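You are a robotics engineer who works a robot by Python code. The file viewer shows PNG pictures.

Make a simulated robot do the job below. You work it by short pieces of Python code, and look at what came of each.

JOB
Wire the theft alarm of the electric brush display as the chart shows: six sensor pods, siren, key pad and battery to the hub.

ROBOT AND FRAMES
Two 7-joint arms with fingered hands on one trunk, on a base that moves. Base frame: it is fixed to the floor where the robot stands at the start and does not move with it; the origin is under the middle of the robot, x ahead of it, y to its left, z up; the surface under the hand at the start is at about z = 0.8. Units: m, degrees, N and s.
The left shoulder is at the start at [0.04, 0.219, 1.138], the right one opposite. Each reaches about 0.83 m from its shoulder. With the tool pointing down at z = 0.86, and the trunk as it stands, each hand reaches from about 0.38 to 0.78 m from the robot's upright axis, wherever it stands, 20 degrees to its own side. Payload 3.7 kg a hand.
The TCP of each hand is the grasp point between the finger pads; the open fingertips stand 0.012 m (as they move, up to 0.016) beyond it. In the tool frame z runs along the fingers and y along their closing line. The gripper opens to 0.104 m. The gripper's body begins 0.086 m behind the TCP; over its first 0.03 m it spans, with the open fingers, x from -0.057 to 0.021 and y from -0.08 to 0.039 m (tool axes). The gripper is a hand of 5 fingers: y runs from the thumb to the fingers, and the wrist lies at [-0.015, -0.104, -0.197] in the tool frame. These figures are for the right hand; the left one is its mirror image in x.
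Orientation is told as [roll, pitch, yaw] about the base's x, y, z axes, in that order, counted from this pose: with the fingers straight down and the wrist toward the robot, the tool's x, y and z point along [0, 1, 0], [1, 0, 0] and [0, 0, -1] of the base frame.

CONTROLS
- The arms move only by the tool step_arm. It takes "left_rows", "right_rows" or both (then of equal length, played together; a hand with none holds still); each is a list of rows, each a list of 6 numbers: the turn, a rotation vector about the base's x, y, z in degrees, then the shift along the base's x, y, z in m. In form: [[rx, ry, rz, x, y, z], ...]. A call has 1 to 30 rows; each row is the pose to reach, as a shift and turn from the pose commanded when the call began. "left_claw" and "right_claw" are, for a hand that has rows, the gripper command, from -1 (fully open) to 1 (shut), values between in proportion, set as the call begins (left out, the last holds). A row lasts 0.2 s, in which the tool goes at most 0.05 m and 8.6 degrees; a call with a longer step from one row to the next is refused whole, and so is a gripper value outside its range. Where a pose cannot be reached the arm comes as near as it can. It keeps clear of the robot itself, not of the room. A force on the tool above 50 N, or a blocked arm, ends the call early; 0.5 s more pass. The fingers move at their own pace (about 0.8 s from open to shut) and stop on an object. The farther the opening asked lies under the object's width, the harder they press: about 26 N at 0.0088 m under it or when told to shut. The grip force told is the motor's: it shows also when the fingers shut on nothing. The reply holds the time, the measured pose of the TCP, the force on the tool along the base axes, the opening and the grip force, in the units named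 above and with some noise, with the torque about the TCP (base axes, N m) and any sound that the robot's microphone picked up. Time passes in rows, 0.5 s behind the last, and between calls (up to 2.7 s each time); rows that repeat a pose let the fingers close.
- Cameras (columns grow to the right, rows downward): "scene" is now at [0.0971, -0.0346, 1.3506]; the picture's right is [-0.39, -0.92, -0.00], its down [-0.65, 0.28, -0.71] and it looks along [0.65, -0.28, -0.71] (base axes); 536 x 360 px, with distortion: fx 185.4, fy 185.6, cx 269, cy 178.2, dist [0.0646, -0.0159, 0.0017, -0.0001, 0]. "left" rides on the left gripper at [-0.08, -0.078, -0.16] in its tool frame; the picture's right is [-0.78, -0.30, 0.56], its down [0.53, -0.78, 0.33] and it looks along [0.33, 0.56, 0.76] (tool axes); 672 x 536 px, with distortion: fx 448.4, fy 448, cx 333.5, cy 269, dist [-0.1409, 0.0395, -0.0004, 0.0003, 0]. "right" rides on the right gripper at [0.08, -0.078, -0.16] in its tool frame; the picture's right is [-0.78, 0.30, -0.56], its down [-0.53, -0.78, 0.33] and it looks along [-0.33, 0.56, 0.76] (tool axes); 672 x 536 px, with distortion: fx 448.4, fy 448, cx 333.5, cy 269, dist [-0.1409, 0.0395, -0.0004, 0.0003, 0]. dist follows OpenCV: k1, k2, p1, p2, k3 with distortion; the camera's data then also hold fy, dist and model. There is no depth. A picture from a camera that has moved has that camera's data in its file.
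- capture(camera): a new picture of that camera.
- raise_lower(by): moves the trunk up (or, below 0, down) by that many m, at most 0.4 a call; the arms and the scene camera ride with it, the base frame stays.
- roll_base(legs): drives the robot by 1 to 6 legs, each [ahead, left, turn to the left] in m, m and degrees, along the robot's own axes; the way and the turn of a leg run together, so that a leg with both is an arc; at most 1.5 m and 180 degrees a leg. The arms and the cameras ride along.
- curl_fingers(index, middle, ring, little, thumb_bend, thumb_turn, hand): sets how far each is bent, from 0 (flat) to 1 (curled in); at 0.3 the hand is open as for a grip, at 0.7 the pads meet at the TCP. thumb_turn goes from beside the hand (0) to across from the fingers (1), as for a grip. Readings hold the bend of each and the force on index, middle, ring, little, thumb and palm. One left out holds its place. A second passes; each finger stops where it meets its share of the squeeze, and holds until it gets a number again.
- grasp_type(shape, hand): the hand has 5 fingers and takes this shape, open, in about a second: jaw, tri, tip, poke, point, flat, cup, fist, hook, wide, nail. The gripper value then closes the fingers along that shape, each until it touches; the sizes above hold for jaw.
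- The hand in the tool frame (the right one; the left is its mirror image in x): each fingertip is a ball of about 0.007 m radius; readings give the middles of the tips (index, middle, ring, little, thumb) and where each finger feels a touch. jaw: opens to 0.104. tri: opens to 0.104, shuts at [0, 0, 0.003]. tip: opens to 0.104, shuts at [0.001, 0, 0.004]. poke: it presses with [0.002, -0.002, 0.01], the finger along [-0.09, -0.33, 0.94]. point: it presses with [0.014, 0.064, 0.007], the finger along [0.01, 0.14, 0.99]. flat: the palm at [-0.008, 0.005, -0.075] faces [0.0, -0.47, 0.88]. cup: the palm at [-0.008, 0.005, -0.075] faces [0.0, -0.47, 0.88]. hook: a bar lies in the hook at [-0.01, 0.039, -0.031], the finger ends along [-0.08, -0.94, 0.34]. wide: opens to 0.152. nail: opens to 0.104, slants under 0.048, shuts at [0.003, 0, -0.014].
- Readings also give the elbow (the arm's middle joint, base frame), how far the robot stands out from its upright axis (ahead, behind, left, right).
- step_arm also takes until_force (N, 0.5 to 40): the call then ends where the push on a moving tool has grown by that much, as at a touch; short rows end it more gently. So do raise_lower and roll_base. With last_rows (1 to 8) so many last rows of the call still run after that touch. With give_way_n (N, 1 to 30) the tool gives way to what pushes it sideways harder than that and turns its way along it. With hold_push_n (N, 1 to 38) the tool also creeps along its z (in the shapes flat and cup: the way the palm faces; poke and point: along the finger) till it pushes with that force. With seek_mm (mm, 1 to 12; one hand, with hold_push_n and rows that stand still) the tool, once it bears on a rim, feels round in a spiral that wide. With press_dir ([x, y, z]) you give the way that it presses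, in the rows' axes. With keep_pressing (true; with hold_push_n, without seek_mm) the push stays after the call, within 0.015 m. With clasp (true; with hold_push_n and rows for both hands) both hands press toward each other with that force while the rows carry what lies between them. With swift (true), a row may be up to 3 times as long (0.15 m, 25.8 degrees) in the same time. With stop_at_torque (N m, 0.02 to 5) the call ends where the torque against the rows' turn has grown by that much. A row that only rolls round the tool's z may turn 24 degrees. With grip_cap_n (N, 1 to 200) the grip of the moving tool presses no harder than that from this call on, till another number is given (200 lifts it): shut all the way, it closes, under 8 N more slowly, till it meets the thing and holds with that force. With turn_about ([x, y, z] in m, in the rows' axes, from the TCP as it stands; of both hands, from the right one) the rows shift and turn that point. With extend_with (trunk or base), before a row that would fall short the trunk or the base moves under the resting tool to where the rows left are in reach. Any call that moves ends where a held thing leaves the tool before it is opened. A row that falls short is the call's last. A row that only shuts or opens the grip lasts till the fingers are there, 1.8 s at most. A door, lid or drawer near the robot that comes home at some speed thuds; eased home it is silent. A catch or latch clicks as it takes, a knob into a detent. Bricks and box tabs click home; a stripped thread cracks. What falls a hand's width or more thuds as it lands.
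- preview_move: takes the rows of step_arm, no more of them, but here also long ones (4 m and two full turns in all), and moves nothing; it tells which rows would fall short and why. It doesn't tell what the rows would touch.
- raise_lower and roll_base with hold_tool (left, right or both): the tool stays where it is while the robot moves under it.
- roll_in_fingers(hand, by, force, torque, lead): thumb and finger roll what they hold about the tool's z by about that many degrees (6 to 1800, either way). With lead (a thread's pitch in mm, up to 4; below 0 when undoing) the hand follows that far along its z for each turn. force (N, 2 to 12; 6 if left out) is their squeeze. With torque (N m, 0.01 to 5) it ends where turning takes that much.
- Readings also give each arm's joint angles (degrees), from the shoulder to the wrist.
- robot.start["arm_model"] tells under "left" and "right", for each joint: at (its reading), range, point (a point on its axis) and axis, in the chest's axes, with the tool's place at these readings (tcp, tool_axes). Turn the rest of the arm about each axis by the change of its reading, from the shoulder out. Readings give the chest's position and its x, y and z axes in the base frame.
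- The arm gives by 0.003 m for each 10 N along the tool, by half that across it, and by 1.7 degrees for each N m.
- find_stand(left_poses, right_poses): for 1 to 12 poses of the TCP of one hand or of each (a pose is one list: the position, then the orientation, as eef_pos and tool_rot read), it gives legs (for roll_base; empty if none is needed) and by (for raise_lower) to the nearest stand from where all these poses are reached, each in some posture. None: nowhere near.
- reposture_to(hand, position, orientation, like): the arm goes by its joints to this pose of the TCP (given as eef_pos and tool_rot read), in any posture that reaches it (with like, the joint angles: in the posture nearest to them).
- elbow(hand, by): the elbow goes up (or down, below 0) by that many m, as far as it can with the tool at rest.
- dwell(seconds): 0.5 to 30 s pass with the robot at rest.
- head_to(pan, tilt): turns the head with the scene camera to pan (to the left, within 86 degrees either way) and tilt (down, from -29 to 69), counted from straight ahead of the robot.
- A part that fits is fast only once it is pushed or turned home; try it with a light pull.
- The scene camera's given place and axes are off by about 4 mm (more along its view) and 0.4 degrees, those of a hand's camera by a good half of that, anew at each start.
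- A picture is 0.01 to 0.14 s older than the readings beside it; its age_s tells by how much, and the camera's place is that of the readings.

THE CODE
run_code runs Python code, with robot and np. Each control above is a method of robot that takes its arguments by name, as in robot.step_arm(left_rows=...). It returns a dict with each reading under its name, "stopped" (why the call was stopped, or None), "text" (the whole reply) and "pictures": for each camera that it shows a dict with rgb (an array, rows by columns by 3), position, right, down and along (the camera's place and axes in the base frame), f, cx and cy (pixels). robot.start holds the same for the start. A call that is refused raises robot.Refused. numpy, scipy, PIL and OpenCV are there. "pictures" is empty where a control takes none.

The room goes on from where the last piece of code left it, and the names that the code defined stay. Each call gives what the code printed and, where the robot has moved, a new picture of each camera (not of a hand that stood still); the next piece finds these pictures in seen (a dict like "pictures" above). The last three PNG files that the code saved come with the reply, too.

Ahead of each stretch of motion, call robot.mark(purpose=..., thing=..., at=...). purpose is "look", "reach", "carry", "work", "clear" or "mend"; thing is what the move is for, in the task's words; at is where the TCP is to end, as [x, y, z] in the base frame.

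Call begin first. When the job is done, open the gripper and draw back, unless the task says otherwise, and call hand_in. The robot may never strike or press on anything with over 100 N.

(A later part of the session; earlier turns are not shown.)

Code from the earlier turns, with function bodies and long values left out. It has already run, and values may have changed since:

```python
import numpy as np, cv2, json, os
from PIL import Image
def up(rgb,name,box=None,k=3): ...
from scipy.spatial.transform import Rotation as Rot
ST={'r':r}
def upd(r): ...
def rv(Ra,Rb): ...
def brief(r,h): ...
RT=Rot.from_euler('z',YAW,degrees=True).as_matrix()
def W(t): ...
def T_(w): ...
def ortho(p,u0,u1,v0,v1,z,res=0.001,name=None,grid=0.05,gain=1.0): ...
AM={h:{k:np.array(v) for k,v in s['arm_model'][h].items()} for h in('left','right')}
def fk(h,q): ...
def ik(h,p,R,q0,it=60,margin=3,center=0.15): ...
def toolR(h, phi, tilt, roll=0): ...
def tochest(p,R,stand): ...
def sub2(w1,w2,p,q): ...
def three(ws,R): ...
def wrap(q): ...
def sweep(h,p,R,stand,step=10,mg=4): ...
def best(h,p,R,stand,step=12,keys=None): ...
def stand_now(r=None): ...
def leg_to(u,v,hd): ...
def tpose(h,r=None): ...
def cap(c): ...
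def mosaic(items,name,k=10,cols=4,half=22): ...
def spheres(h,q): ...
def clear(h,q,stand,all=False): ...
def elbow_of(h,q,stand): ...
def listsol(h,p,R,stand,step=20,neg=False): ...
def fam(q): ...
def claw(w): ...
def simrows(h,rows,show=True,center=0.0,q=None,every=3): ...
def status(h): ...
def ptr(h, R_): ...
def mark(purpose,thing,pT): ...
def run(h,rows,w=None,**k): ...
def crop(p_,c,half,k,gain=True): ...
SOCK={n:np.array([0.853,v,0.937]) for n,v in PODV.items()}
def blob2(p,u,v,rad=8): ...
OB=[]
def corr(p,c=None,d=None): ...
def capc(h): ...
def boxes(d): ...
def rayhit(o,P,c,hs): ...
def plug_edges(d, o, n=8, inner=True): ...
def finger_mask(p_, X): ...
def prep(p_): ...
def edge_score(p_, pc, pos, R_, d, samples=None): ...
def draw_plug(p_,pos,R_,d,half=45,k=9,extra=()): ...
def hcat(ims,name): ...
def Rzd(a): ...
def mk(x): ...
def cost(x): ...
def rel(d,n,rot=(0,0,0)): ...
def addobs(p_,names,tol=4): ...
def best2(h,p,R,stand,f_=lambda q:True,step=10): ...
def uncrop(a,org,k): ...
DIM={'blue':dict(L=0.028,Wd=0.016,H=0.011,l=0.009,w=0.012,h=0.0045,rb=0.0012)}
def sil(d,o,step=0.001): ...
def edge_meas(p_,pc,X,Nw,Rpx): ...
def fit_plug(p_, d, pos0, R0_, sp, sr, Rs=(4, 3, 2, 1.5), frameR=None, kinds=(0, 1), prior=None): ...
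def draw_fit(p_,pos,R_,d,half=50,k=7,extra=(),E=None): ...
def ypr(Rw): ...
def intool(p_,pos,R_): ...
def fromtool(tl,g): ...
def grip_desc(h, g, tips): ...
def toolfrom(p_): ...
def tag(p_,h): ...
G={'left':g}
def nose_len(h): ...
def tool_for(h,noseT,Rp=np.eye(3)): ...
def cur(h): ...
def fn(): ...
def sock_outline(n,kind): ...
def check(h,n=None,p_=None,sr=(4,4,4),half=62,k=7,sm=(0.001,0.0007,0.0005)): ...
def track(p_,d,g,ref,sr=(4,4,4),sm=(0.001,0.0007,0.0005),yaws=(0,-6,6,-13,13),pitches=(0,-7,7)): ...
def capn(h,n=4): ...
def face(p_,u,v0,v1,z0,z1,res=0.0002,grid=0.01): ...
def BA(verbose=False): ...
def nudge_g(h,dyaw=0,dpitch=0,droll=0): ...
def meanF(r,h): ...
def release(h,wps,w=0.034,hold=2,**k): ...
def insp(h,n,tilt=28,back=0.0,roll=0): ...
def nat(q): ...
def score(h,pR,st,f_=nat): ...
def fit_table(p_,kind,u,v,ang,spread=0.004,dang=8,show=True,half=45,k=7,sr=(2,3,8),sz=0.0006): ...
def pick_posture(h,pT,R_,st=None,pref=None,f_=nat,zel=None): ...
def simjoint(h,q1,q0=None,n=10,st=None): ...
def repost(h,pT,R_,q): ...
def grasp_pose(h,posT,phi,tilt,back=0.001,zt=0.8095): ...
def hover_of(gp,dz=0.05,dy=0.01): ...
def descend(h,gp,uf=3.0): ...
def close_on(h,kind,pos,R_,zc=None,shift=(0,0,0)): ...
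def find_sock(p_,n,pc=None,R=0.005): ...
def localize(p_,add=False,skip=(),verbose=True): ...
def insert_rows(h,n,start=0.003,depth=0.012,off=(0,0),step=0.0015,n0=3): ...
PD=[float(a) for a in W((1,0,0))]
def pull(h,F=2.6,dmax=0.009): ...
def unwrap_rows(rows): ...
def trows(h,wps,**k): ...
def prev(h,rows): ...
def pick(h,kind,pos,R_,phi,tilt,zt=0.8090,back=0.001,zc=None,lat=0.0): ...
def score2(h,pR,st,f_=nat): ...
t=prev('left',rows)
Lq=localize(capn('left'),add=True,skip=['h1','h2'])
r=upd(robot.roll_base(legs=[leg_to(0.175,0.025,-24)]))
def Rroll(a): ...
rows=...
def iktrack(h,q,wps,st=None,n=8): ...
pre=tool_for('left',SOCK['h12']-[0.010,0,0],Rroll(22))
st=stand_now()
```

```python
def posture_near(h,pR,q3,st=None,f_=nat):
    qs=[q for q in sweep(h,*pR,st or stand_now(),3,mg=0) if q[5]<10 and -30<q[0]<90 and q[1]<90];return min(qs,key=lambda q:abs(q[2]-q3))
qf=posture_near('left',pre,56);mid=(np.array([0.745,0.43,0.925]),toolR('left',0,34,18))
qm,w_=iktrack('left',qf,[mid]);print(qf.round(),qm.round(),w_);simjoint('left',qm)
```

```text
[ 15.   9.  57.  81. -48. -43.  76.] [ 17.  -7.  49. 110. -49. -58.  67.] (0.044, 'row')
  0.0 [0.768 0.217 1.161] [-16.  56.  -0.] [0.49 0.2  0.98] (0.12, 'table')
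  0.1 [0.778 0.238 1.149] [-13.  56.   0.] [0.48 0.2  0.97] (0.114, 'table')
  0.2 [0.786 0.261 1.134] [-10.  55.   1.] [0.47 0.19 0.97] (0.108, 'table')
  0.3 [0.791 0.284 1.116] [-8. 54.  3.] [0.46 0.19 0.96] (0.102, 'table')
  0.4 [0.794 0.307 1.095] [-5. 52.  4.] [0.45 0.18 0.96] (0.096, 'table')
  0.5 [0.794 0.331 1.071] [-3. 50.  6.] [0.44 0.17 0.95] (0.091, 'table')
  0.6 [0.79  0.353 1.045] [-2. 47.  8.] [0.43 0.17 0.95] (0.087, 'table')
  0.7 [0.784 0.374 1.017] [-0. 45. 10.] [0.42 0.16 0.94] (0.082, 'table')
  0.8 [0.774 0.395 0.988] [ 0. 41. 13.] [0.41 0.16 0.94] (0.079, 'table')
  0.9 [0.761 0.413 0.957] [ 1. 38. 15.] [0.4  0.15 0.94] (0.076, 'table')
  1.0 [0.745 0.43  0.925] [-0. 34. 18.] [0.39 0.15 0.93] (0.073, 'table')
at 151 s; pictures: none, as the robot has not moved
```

```python
mark('carry','black lead',pre[0])
r=repost('left',*mid,qm)
wps=[(pre[0]+[-0.012,-0.015,0.025],pre[1]),pre]
rows=trows('left',wps,vmax=0.025,blend=0.016);q,wst=simrows('left',rows,show=False);t=prev('left',rows);print(q.round(),wst,t)
if t.startswith('every') and wst[0]>0.025:
    r=run('left',rows);nose,R_=check('left','h12',localize(capn('left'),add=True),half=80,k=6)
```

```text
t 153.1 stop: None | left [0.8331, 0.2145, 0.9249] [-34.3, -18.2, 74.6] F [-0.1, -0.1, -0.9] M [0.04, 0.0, 0.02] w 0.0129 gf 11.9 ff [10.6, 0.0, 0.0, 0.0, 10.6, 0.1] q [-0.7, 15.9, 27.6, 110.1, -38.1, -79.9, 90.8]
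   > left_touch: [[-0.0017, 0.0086, 0.0032], -, -, -, [-0.003, -0.0066, 0.0035]]
 T [0.7447 0.4306 0.9249] ptr [ 0.2 34.3 18.2] elb [0.351 0.289 0.928] {}
[ -2.  25.  33.  81. -36. -59.  99.] (0.018, 'chart') every row is in reach
at 153 s; pictures: scene, left
```

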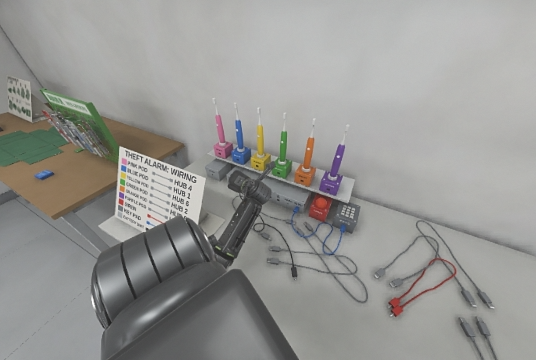

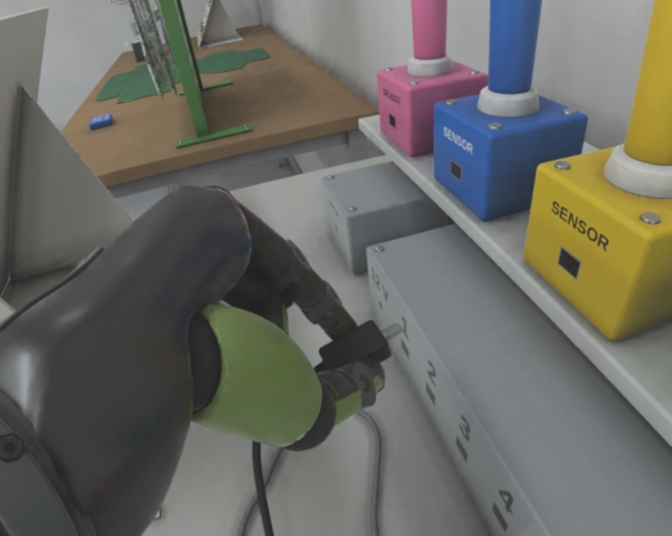

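```python
import inspect, time
h='left'
Lh=capn(h);check(h,'h12',Lh)
Image.fromarray(Lh['rgb']).save(fn())
S=cap('scene');up(S['rgb'],fn(),k=2.4)
status(h);print(stand_now(),pre)
```

```text
fit 0.97 [0.1 0.2 0.4 2.1 1.1 0.5] ypr [ 5.7 12.2 16.1] nose [0.7714 0.4352 0.9253] nose-sock mm [ -29.6 -117.    96.7] {'ypr': array([ 8.9,  3.7, -1.1]), 'index': array([ 0.6, 12.2,  3.6]), 'thumb': array([ -0.8, -12.5,   5.4]), 'nose': array([26.7,  4.2, -4. ])}
 T [0.7447 0.4306 0.9249] ptr [ 0.2 34.3 18.2] elb [0.351 0.289 0.928] {}
(np.float64(0.1735158601026745), np.float64(0.022594165017302336), -23.799999999999997, np.float64(1.2308999999999999)) (array([0.7654, 0.5489, 0.8347]), array([[-0.8654,  0.0189,  0.5006],
       [ 0.2003,  0.9291,  0.311 ],
       [-0.4592,  0.3694, -0.8079]]))
at 154 s; pictures: v035.png, v036.png, v037.png
```

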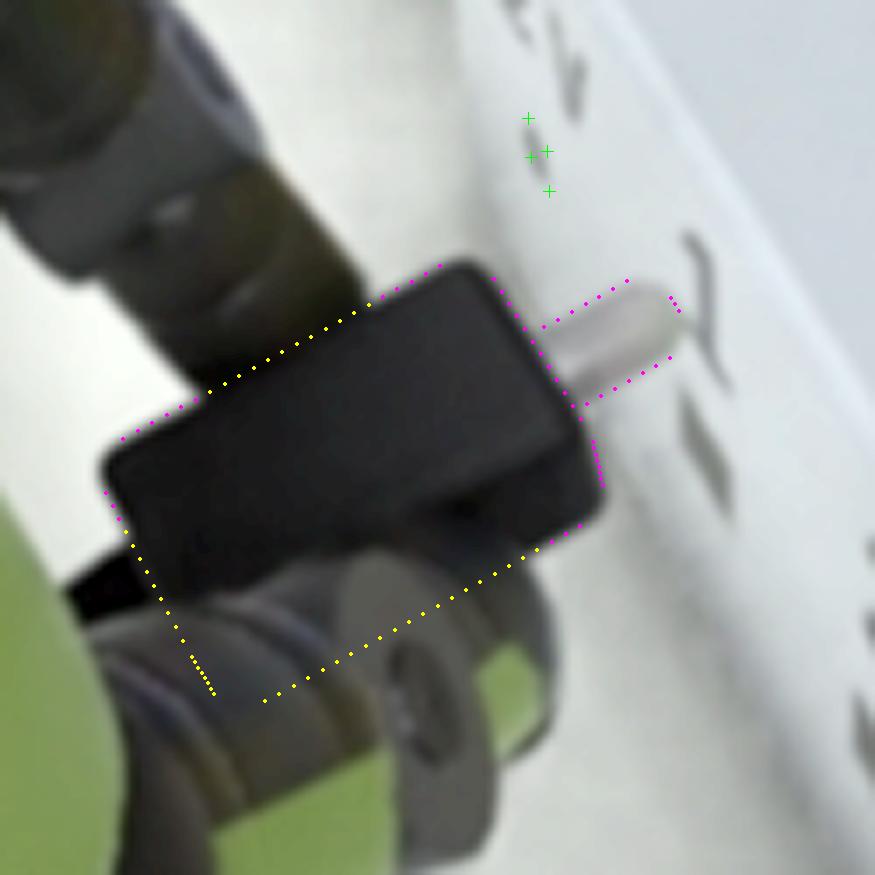

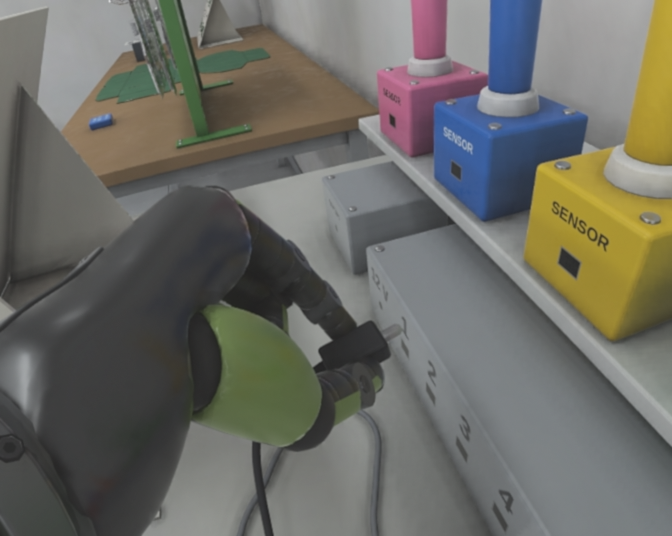

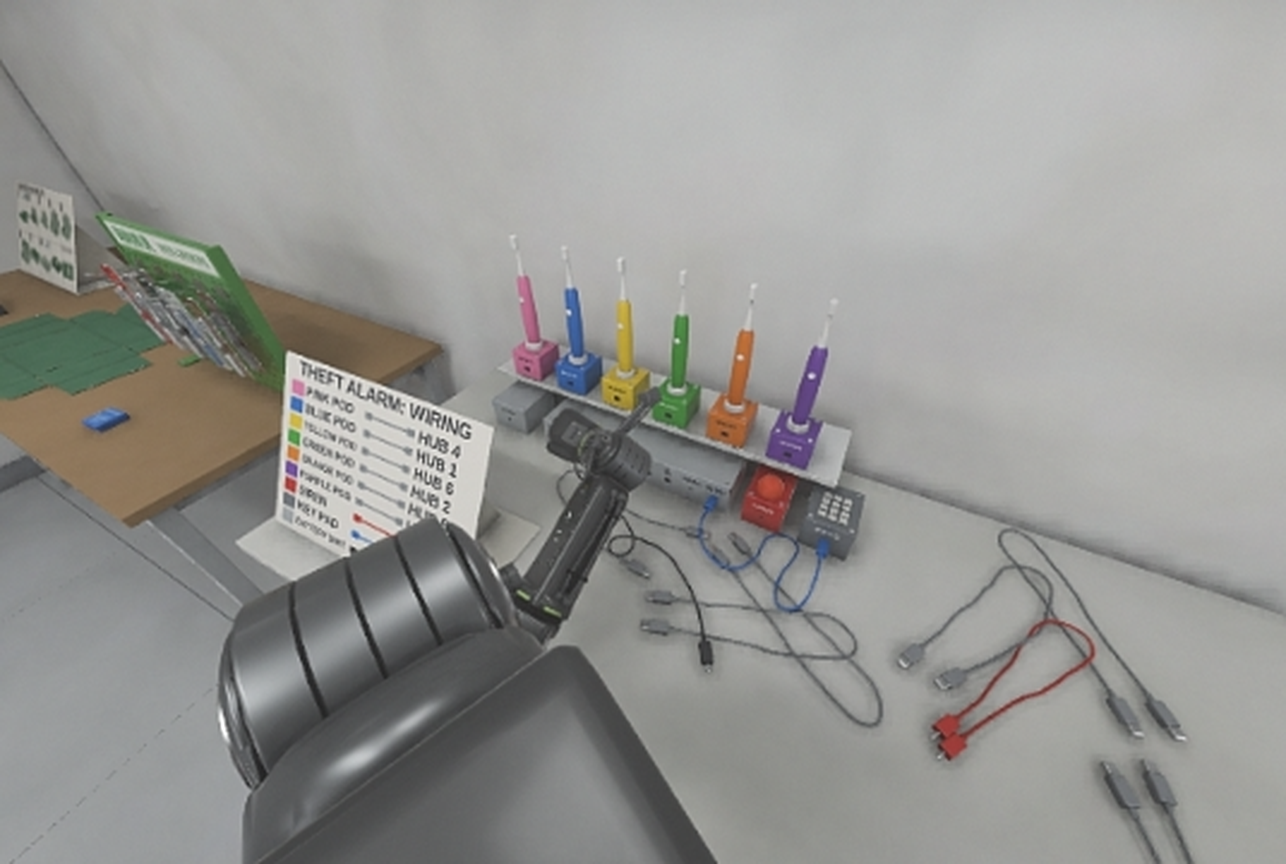

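```python
q0=np.array(ST['r']['left_joint angles'],float)
for roll in (22,30,38,45):
  for sk in (0,5):
    Rp=Rzd(sk)@Rroll(roll)
    pr_=tool_for('left',SOCK['h12']-[0.010,0,0],Rp);en=tool_for('left',SOCK['h12']+[0.009,0,0],Rp)
    q,w=iktrack('left',q0,[pr_,en])
    pp,RR,_,_=fk('left',q);st=stand_now();Rb=Rzd(st[2]);e=np.linalg.norm(Rb@pp+[st[0],st[1],st[3]]-en[0])
    tips=(en[0]+Lh['tips']@en[1].T)
    print(roll,sk,ptr('left',pr_[1]).round(),q.round(),round(e,4),w,clear('left',q,st,True),elbow_of('left',q,st).round(2),'tips z',tips[:,2].round(3))
print(AM['left']['range'].round())
print(Lh['tips'])
```

```text
22 0 [-10.  21.  22.] [  1.  29.  30.  77. -30. -60.  89.] 0.0 (0.006, 'chart') {'chart': 0.011, 'table': 0.046, 'row': 0.023} [0.38 0.35 0.96] tips z [0.836 0.882 0.881 0.881 0.829]
22 5 [-5. 21. 22.] [  5.  28.  29.  75. -35. -64.  92.] 0.0 (0.02, 'chart') {'chart': 0.024, 'table': 0.046, 'row': 0.02, 'pod_yellow': 0.038} [0.4  0.34 0.96] tips z [0.836 0.882 0.881 0.881 0.829]
30 0 [-10.  19.  30.] [  1.  29.  26.  75. -41. -60.  95.] 0.0 (0.018, 'chart') {'chart': 0.021, 'table': 0.04, 'row': 0.023} [0.38 0.35 0.96] tips z [0.838 0.879 0.878 0.878 0.827]
30 5 [-5. 19. 30.] [  5.  28.  25.  73. -45. -64.  97.] 0.0 (0.019, 'row') {'chart': 0.034, 'table': 0.04, 'shelf': 0.042, 'row': 0.019, 'pod_yellow': 0.04, 'pod_green': 0.041} [0.4  0.33 0.96] tips z [0.838 0.879 0.878 0.878 0.827]
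38 0 [-11.  17.  38.] [  1.  28.  23.  72. -52. -60. 101.] 0.0 (0.023, 'row') {'chart': 0.03, 'table': 0.034, 'shelf': 0.045, 'row': 0.023} [0.38 0.34 0.96] tips z [0.839 0.875 0.874 0.875 0.825]
38 5 [-6. 17. 38.] [  5.  27.  22.  69. -54. -65. 103.] 0.0 (0.019, 'row') {'chart': 0.043, 'table': 0.034, 'shelf': 0.029, 'row': 0.019, 'pod_yellow': 0.045, 'pod_green': 0.036} [0.4  0.33 0.96] tips z [0.839 0.875 0.874 0.875 0.825]
45 0 [-13.  15.  45.] [  2.  28.  19.  68. -61. -62. 107.] 0.0 (0.01, 'row') {'chart': 0.037, 'table': 0.028, 'shelf': 0.044, 'row': 0.01} [0.39 0.34 0.96] tips z [0.84  0.87  0.87  0.87  0.824]
45 5 [-8. 15. 45.] [  6.  27.  18.  64. -62. -66. 108.] 0.0 (0.002, 'row') {'chart': 0.049, 'table': 0.028, 'shelf': 0.026, 'row': 0.002, 'pod_green': 0.035} [0.41 0.33 0.96] tips z [0.84  0.87  0.87  0.87  0.824]
[[ -66.  170.]
 [ -23.  147.]
 [-147.  147.]
 [   2.  144.]
 [-164.  164.]
 [-115.  115.]
 [-172.  172.]]
[[-0.0012  0.0128  0.0031]
 [ 0.007  -0.0023 -0.0592]
 [ 0.0251 -0.0038 -0.0658]
 [ 0.0369 -0.0055 -0.0709]
 [-0.0043 -0.0118  0.0022]]
at 154 s; pictures: none, as the robot has not moved
```

```python
RP=Rzd(3)@Rroll(32)
pre=tool_for('left',SOCK['h12']-[0.010,0,0],RP)
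rows=trows('left',[(pre[0]+[-0.012,-0.02,0.025],pre[1]),pre],vmax=0.03,blend=0.02)
q,w=simrows('left',rows);print(w,prev('left',rows))
if w[0]>0.015:
    mark('carry','black lead plug to HUB 12 V',pre[0]);run('left',rows)
    Lh=localize(capn('left'),add=True);check('left','h12',Lh)
```

```text
0 [0.745 0.436 0.921] [ -1.  16.  27. 109. -39. -79.  91.] 0.0 elb [0.35 0.29 0.93] {}
3 [0.75  0.493 0.882] [ -3.  22.  28.  96. -41. -73.  91.] 0.0 elb [0.35 0.32 0.94] {}
6 [0.763 0.544 0.838] [ -1.  26.  26.  80. -45. -64.  96.] 0.0 elb [0.37 0.34 0.95] {'chart': 0.031, 'table': 0.043, 'row': 0.042}
7 [0.765 0.548 0.833] [ -1.  27.  26.  78. -45. -63.  97.] 0.0 elb [0.37 0.34 0.95] {'chart': 0.029, 'table': 0.038, 'row': 0.04}
(0.029, 'chart') every row is in reach
 t 155.7 stop: None | left [0.8834, 0.3218, 0.8339] [-18.5, -31.8, 66.6] F [0.1, -0.3, -0.2] M [-0.01, -0.03, 0.0] w 0.0138 gf 11.6 ff [9.8, 0.0, 0.1, 0.1, 9.8, 0.0] q [-0.5, 26.3, 27.0, 78.2, -44.8, -63.2, 96.1]
   > left_touch: [[-0.001, 0.0091, 0.0028], -, -, -, [-0.0014, -0.0063, 0.0024]]
   > left joints allow a turn about the tool's z of: [160.0, -150.0]
 T [0.7643 0.5475 0.8339] ptr [-7.8 18.5 31.8] elb [0.373 0.342 0.952] {'chart': 0.028, 'table': 0.039, 'row': 0.04}
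loc [ 0.1 -0.7  0.3] [-0.14 -0.01 -0.03] {'pink': 0.4, 'blue': 0.5, 'h1': 0.2, 'h2': 0.0, 'h12': 0.7}
fit 0.95 [0.1 0.2 0.4 2.2 1.1 0.6] ypr [-2.3 -4.9 30.6] nose [0.7899 0.5488 0.8263] nose-sock mm [-11.1  -3.4  -2.3] {'ypr': array([ 2. ,  2.7, -1.8]), 'index': array([ 0.6, 12.7,  4.2]), 'thumb': array([ -1.1, -12.7,   4.7]), 'nose': array([25.9,  1.4, -5.4])}
at 156 s; pictures: scene, left, v038.png
```

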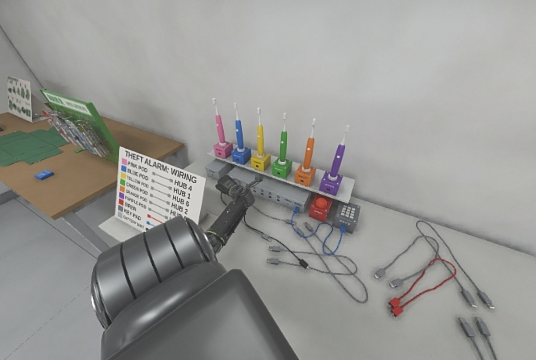

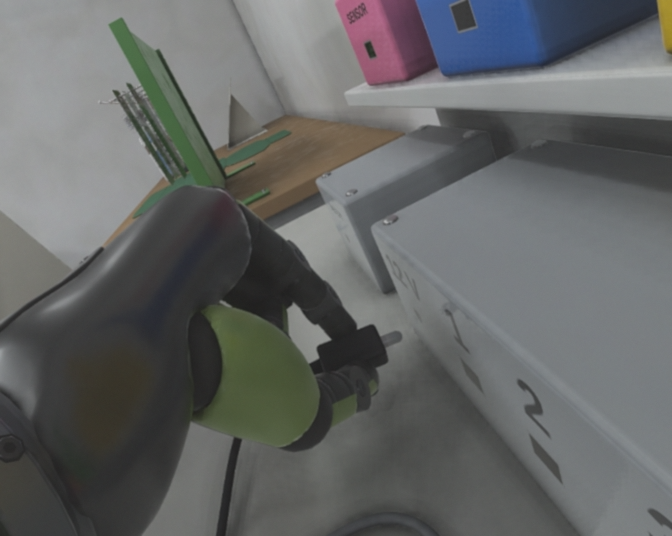

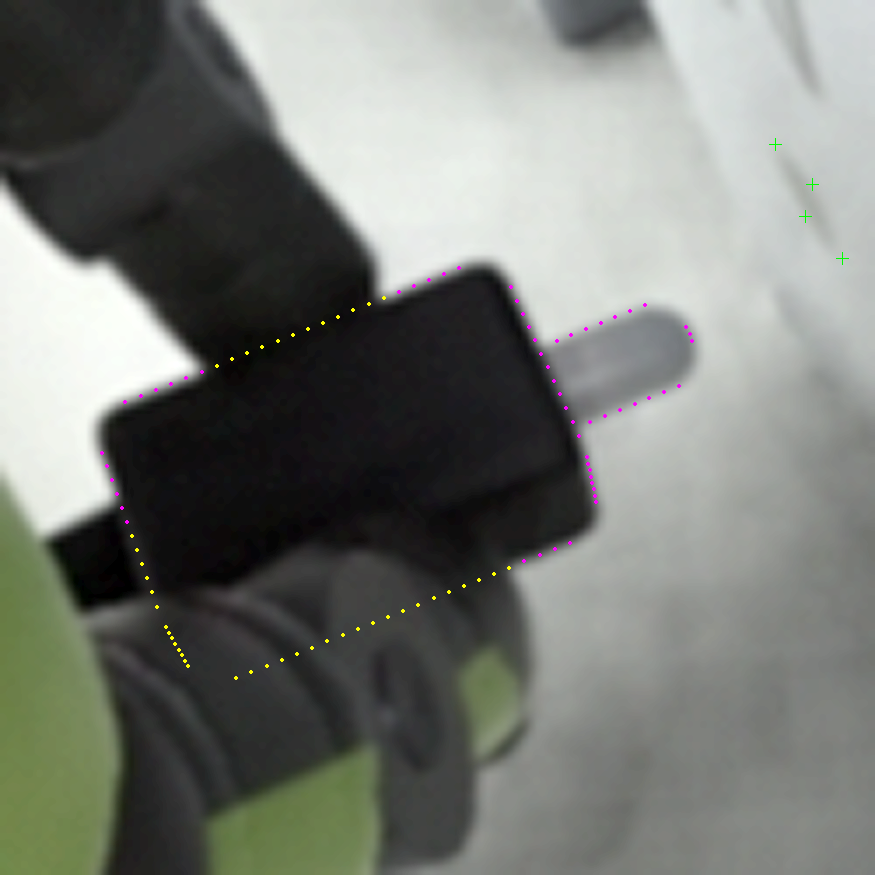

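```python
def insert_rows(h,n,start=0.003,depth=0.012,off=(0,0),step=0.0015,n0=3,Rp=np.eye(3)):
    p0,R0_=ST['pic']['tool'];pa,Ra=tool_for(h,SOCK[n]+[-start,off[0],off[1]],Rp);w=rv(R0_,RT@Ra);da=W(pa)-p0
    n0=max(n0,int(np.ceil(np.linalg.norm(da)/0.005)),int(np.ceil(np.linalg.norm(w)/4)))
    rows=[[*(w*i/n0),*(da*i/n0)] for i in range(1,n0+1)];m=int(np.ceil((start+depth)/step))
    rows+=[[*w,*(da+W(((start+depth)*i/m,0,0)))] for i in range(1,m+1)]
    return [[float(a) for a in r_] for r_ in rows]
rows=insert_rows('left','h12',Rp=Rroll(30))
q,w=simrows('left',rows,every=6);print(w)
if w[0]>0.012:
    mark('work','push black plug into HUB 12 V',tool_for('left',SOCK['h12']+[0.009,0,0],Rroll(30))[0])
    r=run('left',rows,until_force=5)
    Lh=localize(capn('left'),skip=('h12',));check('left','h12',Lh)
```

```text
0 [0.767 0.548 0.834] [ -0.  26.  27.  78. -46. -63.  98.] 0.0 elb [0.37 0.34 0.95] {'chart': 0.03, 'table': 0.039, 'row': 0.038}
6 [0.778 0.55  0.834] [  2.  26.  27.  74. -49. -62. 103.] 0.0 elb [0.39 0.33 0.95] {'chart': 0.033, 'table': 0.038, 'row': 0.026}
12 [0.787 0.55  0.834] [  4.  27.  26.  72. -49. -61. 103.] 0.0 elb [0.4  0.33 0.95] {'chart': 0.035, 'table': 0.038, 'shelf': 0.046, 'row': 0.017, 'pod_yellow': 0.045, 'pod_green': 0.047}
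(0.017, 'row')
 t 158.5 stop: stopped in row 10 (left hand): the force on the tool changed by as much as was asked; the commanded pose now lies on the row's line, as far along as the tool got | left [0.8977, 0.319, 0.8343] [-24.1, -31.9, 71.8] F [-0.5, 0.2, 1.9] M [0.03, -0.02, 0.03] w 0.0126 gf 24.7 ff [22.8, 0.0, 0.0, 0.1, 22.2, 0.0] q [2.8, 26.1, 26.8, 73.7, -48.8, -61.6, 102.8]
   > left_touch: [[-0.0008, 0.009, 0.0027], -, -, -, [-0.0004, -0.0071, 0.0019]]
   > left joints allow a turn about the tool's z of: [360.0, -160.0]
   > stopped in row 10 (left hand): the force on the tool changed by as much as was asked; the commanded pose now lies on the row's line, as far along as the tool got
 T [0.7788 0.5487 0.8343] ptr [-2.6 24.1 31.9] elb [0.389 0.331 0.953] {'chart': 0.034, 'table': 0.038, 'row': 0.025}
loc [ 0.7 -0.3  0.5] [0.01 0.   0.01] {'pink': 0.2, 'blue': 0.2, 'h1': 0.6, 'h2': 0.3}
fit 0.92 [0.1 0.2 0.4 2.4 1.1 0.6] ypr [ 1.4 -3.9 29.1] nose [0.8038 0.5543 0.8274] nose-sock mm [ 2.8  2.1 -1.2] {'ypr': array([ 1.4, -1.4, -2.9]), 'index': array([ 1.3, 11.4,  5.1]), 'thumb': array([ -1.2, -12. ,   3.7]), 'nose': array([24.9,  1.9, -7.5])}
at 159 s; pictures: scene, left, v039.png
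```

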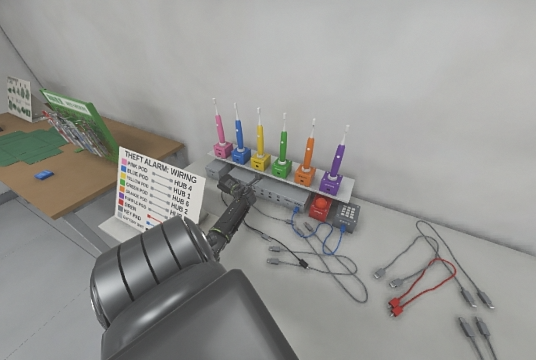

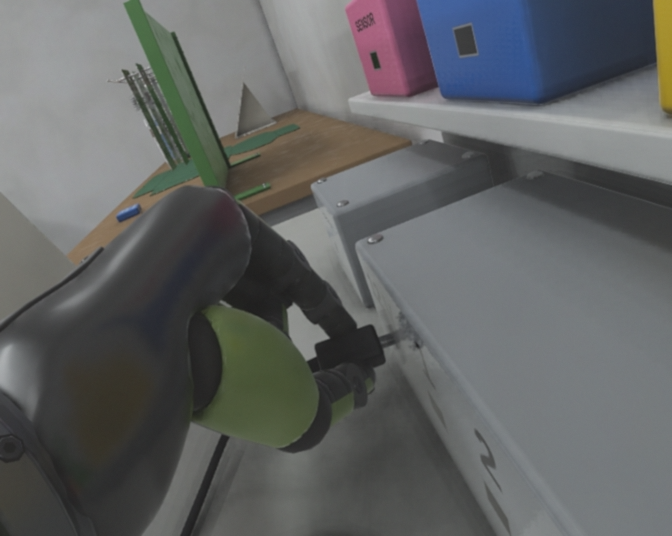

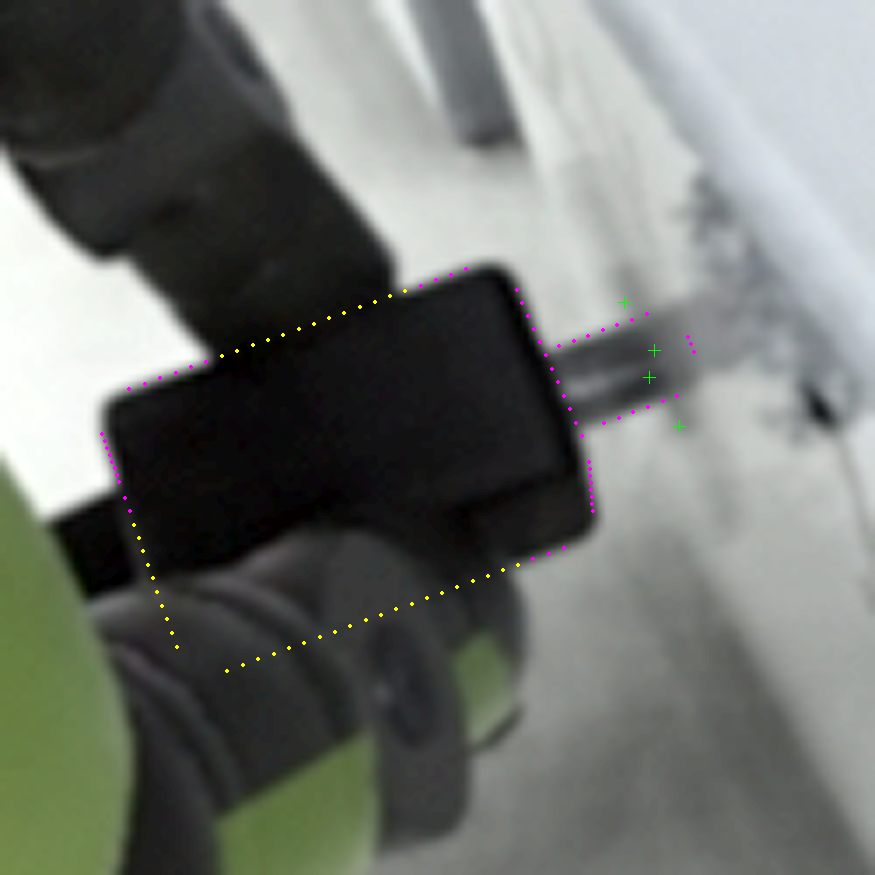

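```python
r=run('left',[[0.]*6]*3,hold_push_n=12,seek_mm=3,press_dir=PD)
Lh=localize(capn('left'),skip=('h12',));check('left','h12',Lh)
```

```text
t 175.8 stop: None | left [0.9001, 0.3197, 0.8352] [-21.7, -30.5, 70.8] F [-2.3, -1.6, 0.3] M [-0.03, 0.01, -0.05] w 0.012 gf 26.3 ff [21.4, 0.0, 0.1, 0.1, 24.0, 0.0] q [4.1, 26.0, 28.1, 73.5, -47.0, -61.8, 98.6]
   > left_mean force: [-5.97, 0.42, -0.72]
   > left_touch: [[-0.0007, 0.0084, 0.004], -, -, -, [-0.0013, -0.0078, 0.0021]]
   > right_mean force: [0.06, -0.04, 0.02]
   > left joints allow a turn about the tool's z of: [360.0, -140.0]
   > the left tool went since the first touch: [0.0009, -0.0004, 0.0004]
 T [0.781  0.55   0.8352] ptr [-3.6 21.7 30.5] elb [0.393 0.326 0.953] {'chart': 0.035, 'table': 0.04, 'shelf': 0.048, 'row': 0.023, 'pod_yellow': 0.046, 'pod_green': 0.049}
loc [ 0.3 -0.5 -0.2] [-0.01  0.01  0.02] {'pink': 0.2, 'blue': 0.2}
fit 0.9 [0.1 0.2 0.4 2.5 1.3 0.7] ypr [-0.1 -2.2 28.4] nose [0.8065 0.5536 0.8284] nose-sock mm [ 5.5  1.3 -0.2] {'ypr': array([ 2. ,  2.5, -2.4]), 'index': array([ 0.5, 11.7,  4.1]), 'thumb': array([ -0.3, -12.4,   4.3]), 'nose': array([25.8,  1. , -4.9])}
at 176 s; pictures: scene, v040.png
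```

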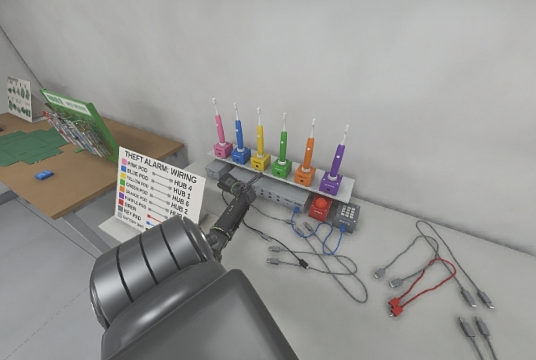

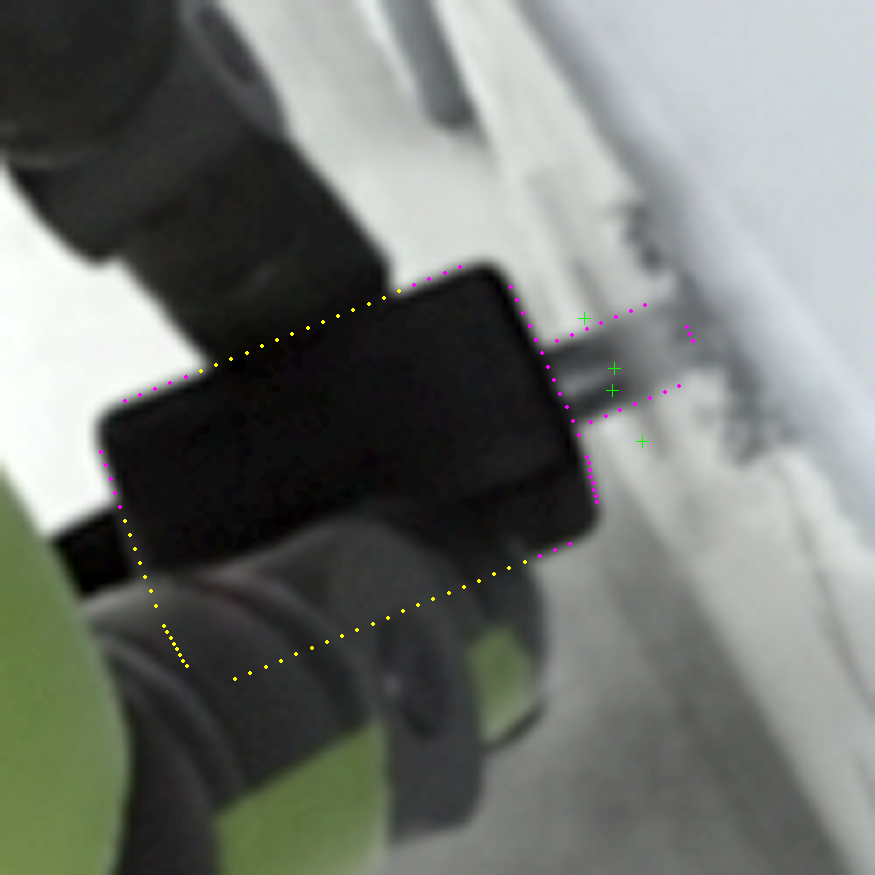

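```python
r=run('left',rel((0.012,0,0),8),until_force=13)
Lh=localize(capn('left'),skip=('h12',));check('left','h12',Lh)
```

```text
t 177.9 stop: stopped in row 8 (left hand): the force on the tool changed by as much as was asked; the commanded pose now lies on the row's line, as far along as the tool got | left [0.9023, 0.3205, 0.8356] [-21.6, -30.6, 70.9] F [-7.4, -1.0, 1.1] M [-0.03, -0.05, 0.08] w 0.012 gf 25.8 ff [22.6, 0.1, 0.0, 0.0, 25.0, 0.0] q [5.0, 26.2, 28.0, 72.4, -47.3, -61.7, 98.7]
   > left_touch: [[-0.0013, 0.008, 0.0032], -, -, -, [0.0016, -0.0085, 0.0021]]
   > left joints allow a turn about the tool's z of: [360.0, -130.0]
   > stopped in row 8 (left hand): the force on the tool changed by as much as was asked; the commanded pose now lies on the row's line, as far along as the tool got
 T [0.7829 0.5513 0.8356] ptr [-3.5 21.6 30.6] elb [0.398 0.326 0.956] {'chart': 0.036, 'table': 0.04, 'shelf': 0.045, 'row': 0.02, 'pod_yellow': 0.042, 'pod_green': 0.047}
loc [ 0.8 -0.4  0.1] [-0.01 -0.   -0.01] {'pink': 0.1, 'blue': 0.1}
fit 0.86 [0.1 0.2 0.4 2.4 1.2 0.6] ypr [-3.8 -3.4 29.9] nose [0.8068 0.5538 0.8282] nose-sock mm [ 5.8  1.6 -0.4] {'ypr': array([-2.1,  3.6, -0.5]), 'index': array([ 1.7, 11.8,  4.1]), 'thumb': array([ -0.1, -12.5,   4.8]), 'nose': array([23.8, -0.5, -4.9])}
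at 178 s; pictures: scene, v041.png
```

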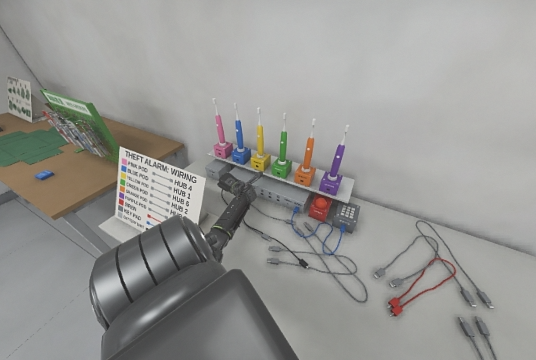

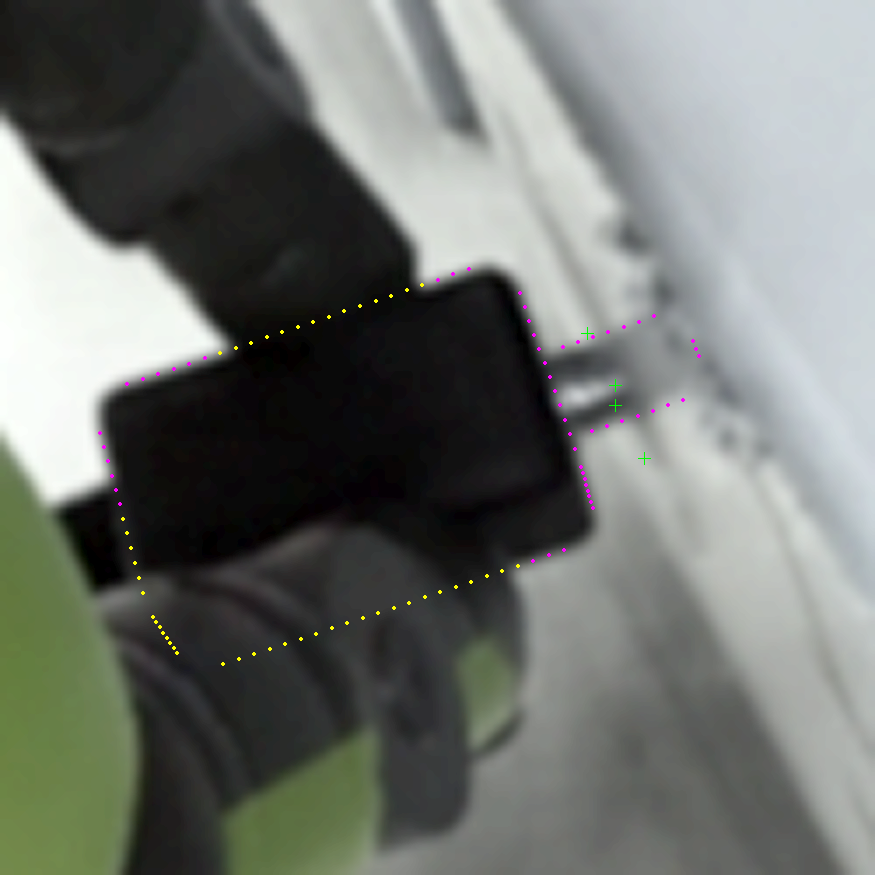

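```python
d=W((0,-0.0013,-0.0006))
rows=[[0,0,0,*map(float,d*min(1,i/2))] for i in range(1,9)]
r=run('left',rows,hold_push_n=18,press_dir=PD)
print(meanF(r,'left'))
Lh=localize(capn('left'),skip=('h12',));check('left','h12',Lh)
```

```text
t 179.7 stop: None | left [0.9054, 0.3205, 0.8366] [-21.4, -30.6, 71.4] F [-17.6, 1.7, 2.7] M [-0.06, -0.02, 0.09] w 0.0123 gf 25.9 ff [22.8, 0.0, 0.0, 0.0, 26.0, 0.0] q [6.6, 26.5, 27.5, 70.5, -48.0, -61.9, 99.0]
   > left_mean force: [-15.19, 1.43, 2.46]
   > left_touch: [[-0.0005, 0.0081, 0.0028], -, -, -, [0.003, -0.0069, 0.0017]]
   > right_mean force: [0.1, -0.14, -0.07]
   > left joints allow a turn about the tool's z of: [360.0, -120.0]
 T [0.7859 0.5522 0.8366] ptr [-3.  21.4 30.6] elb [0.402 0.325 0.956] {'chart': 0.037, 'table': 0.039, 'shelf': 0.042, 'row': 0.019, 'pod_yellow': 0.039, 'pod_green': 0.044}
[-15.015   -2.7076   2.46  ]
loc [-0.1 -0.2  0.3] [-0.01 -0.    0.03] {'pink': 0.2, 'blue': 0.1}
fit 0.49 [0.2 0.2 0.5 2.1 1.8 1. ] ypr [ 13.6 -17.3  31.5] nose [0.8084 0.5612 0.8224] nose-sock mm [ 7.4  8.9 -6.2] {'ypr': array([  5.1, -16.7,  -1.2]), 'index': array([ 0.6, 11.1,  5.9]), 'thumb': array([ -5.6, -12.2,   2.5]), 'nose': array([ 23.4,   2.7, -14.1])}
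at 180 s; pictures: scene, v042.png
```

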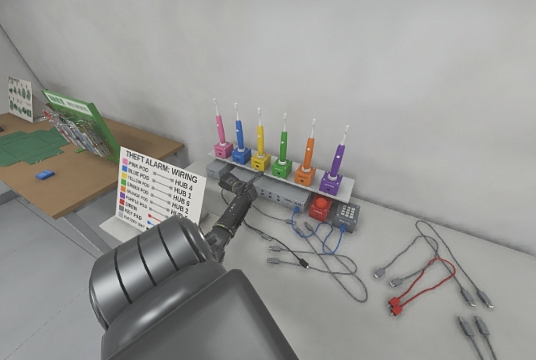

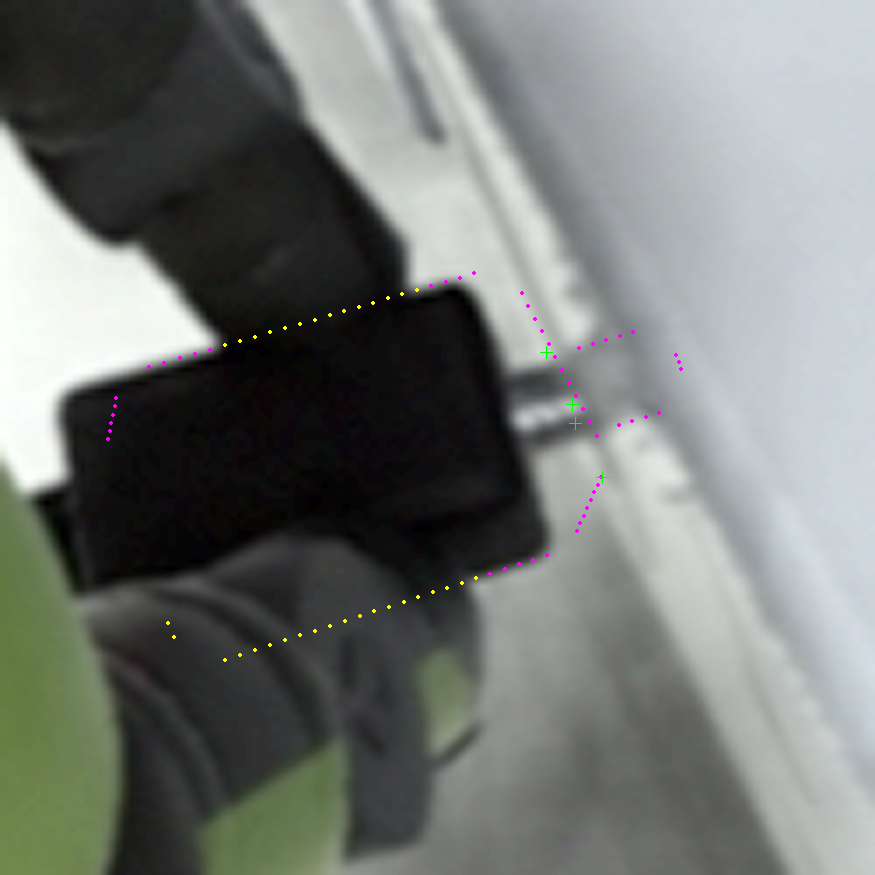

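```python
def fit_in_sock(p_,n,kind,roll=0,deps=(0.003,0.0055,0.009),show=True,half=62,k=7):
    d=DIM[kind];out=[]
    for dep in deps:
        for ya,pi in((0,0),(-6,0),(6,0),(0,-6),(0,6)):
            R1=Rot.from_euler('ZYX',[ya,-pi,roll],degrees=True).as_matrix();c=SOCK[n]+R1[:,0]*(dep-d['l']-d['L']/2)
            def pr(pos,R_):
                pT=T_(pos);a=T_(R_[:,0]);x=pT+a*(SOCK[n][0]-pT[0])/a[0];return np.r_[(x-SOCK[n])[1:]/0.0006]
            pos,R_,i=fit_plug(p_,d,W(c),RT@R1,(0.004,0.004,0.004),(4,8,8),prior=pr);out.append((i['score']-0.004*(pr(pos,R_)**2).sum(),pos,R_,i))
    _,pos,R_,i=max(out,key=lambda a:a[0]);nose=T_(pos+R_[:,0]*(d['L']/2+d['l']))
    print('insock',round(i['score'],2),i['sd'],'ypr',ypr(R_).round(1),'nose-sock',((nose-SOCK[n])*1000).round(1),'gap mm',round((d['l']-(nose-SOCK[n])[0])*1000,1))
    if show:draw_fit(p_,pos,R_,d,half,k,extra=sock_outline(n,kind)).save(fn())
    return pos,R_
Lh=localize(capn('left'),skip=('h12',))
pos,R_=fit_in_sock(Lh,'h12','black',30);G['left']=intool(Lh,pos,R_);print(grip_desc('left',G['left'],Lh['tips']))
Fs=[];Ms=[]
for i in range(8):
    r=robot.capture(camera='left')
    if 'left_force' in r:Fs.append(r['left_force']);Ms.append(r['left_moment'])
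print(list(r.keys()));print(r['text'][:600])
print(np.array(Fs),np.array(Ms))
Image.fromarray(Lh['rgb']).save(fn())
```

```text
loc [-0.1 -0.2  0.3] [-0.01 -0.    0.03] {'pink': 0.2, 'blue': 0.1}
insock 0.79 [0.1 0.3 0.5 2.3 1.2 0.6] ypr [-6.3 -3.9 31.2] nose-sock [5.7 0.2 0.4] gap mm 3.5
{'ypr': array([-4.8,  4.8,  1.3]), 'index': array([ 3.8, 12.2,  3.3]), 'thumb': array([  1.1, -12. ,   3. ]), 'nose': array([21. , -1.6, -4.2])}
['stopped', 'text', 'taken', 'pictures']
taken
[] []
at 180 s; pictures: v043.png, v044.png
```

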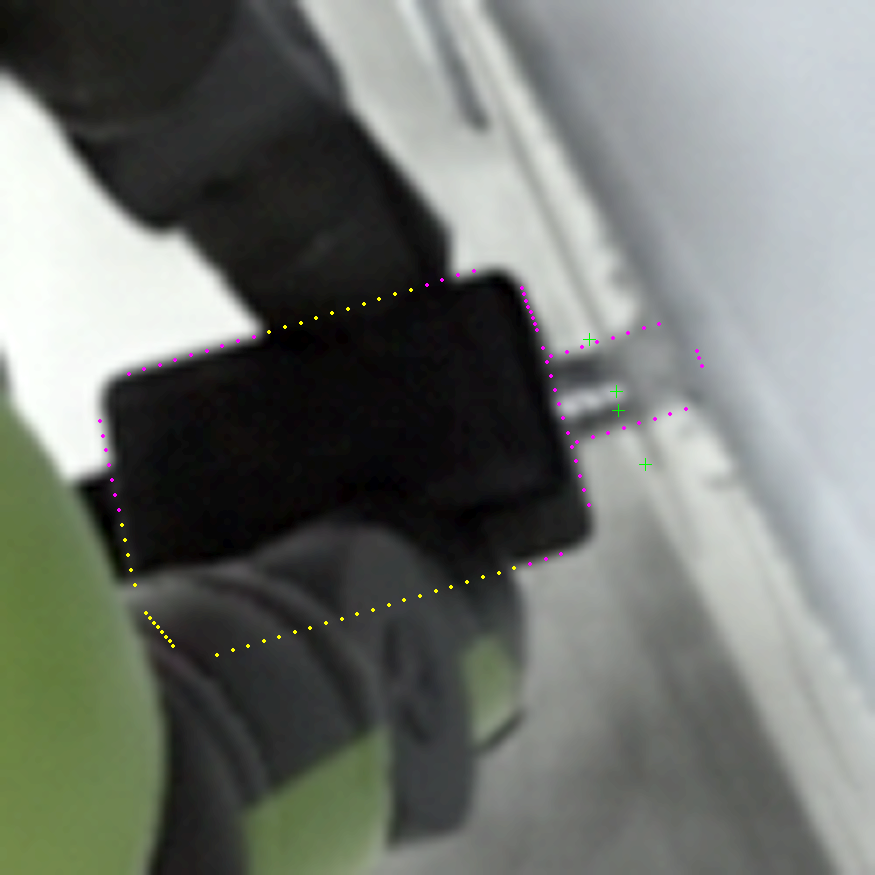

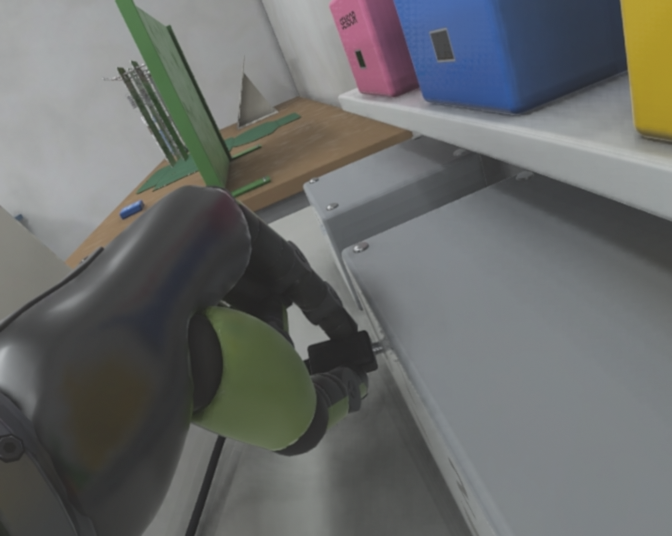

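```python
d=W((0,-0.004,-0.0024))
rows=[[0,0,0,*map(float,d*min(1,i/5))] for i in range(1,9)]
r=run('left',rows,hold_push_n=14,press_dir=PD)
print(meanF(r,'left'),T_(r['left_moment']))
Lh=localize(capn('left'),skip=('h12',));pos,R_=fit_in_sock(Lh,'h12','black',30)
```

```text
t 181.6 stop: None | left [0.907, 0.3169, 0.8336] [-21.7, -30.7, 71.3] F [-9.5, 4.2, 3.8] M [0.02, -0.02, 0.1] w 0.0127 gf 25.8 ff [24.9, 0.0, 0.0, 0.0, 22.6, 0.0] q [6.6, 26.2, 27.3, 70.6, -48.6, -61.9, 99.6]
   > left_mean force: [-10.52, 4.89, 3.34]
   > left_touch: [[-0.0009, 0.0086, 0.0032], -, -, -, [-0.0008, -0.0072, 0.0024]]
   > right_mean force: [-0.01, -0.14, -0.06]
   > left joints allow a turn about the tool's z of: [360.0, -120.0]
   > heard: snap
 T [0.7884 0.5491 0.8336] ptr [-3.1 21.7 30.7] elb [0.403 0.325 0.952] {'chart': 0.041, 'table': 0.039, 'shelf': 0.04, 'row': 0.015, 'pod_yellow': 0.037, 'pod_green': 0.04}
[-11.4475   1.8808   3.34  ] [ 0.0246 -0.0139  0.1   ]
loc [ 0.9 -0.4 -0.7] [-0.02  0.01 -0.03] {'blue': 0.1}
insock 0.61 [0.1 0.2 0.4 2.7 1.2 0.6] ypr [-0.8 -1.7 30.7] nose-sock [ 9.2  0.3 -0.1] gap mm -0.0
at 182 s; pictures: scene, v045.png
```

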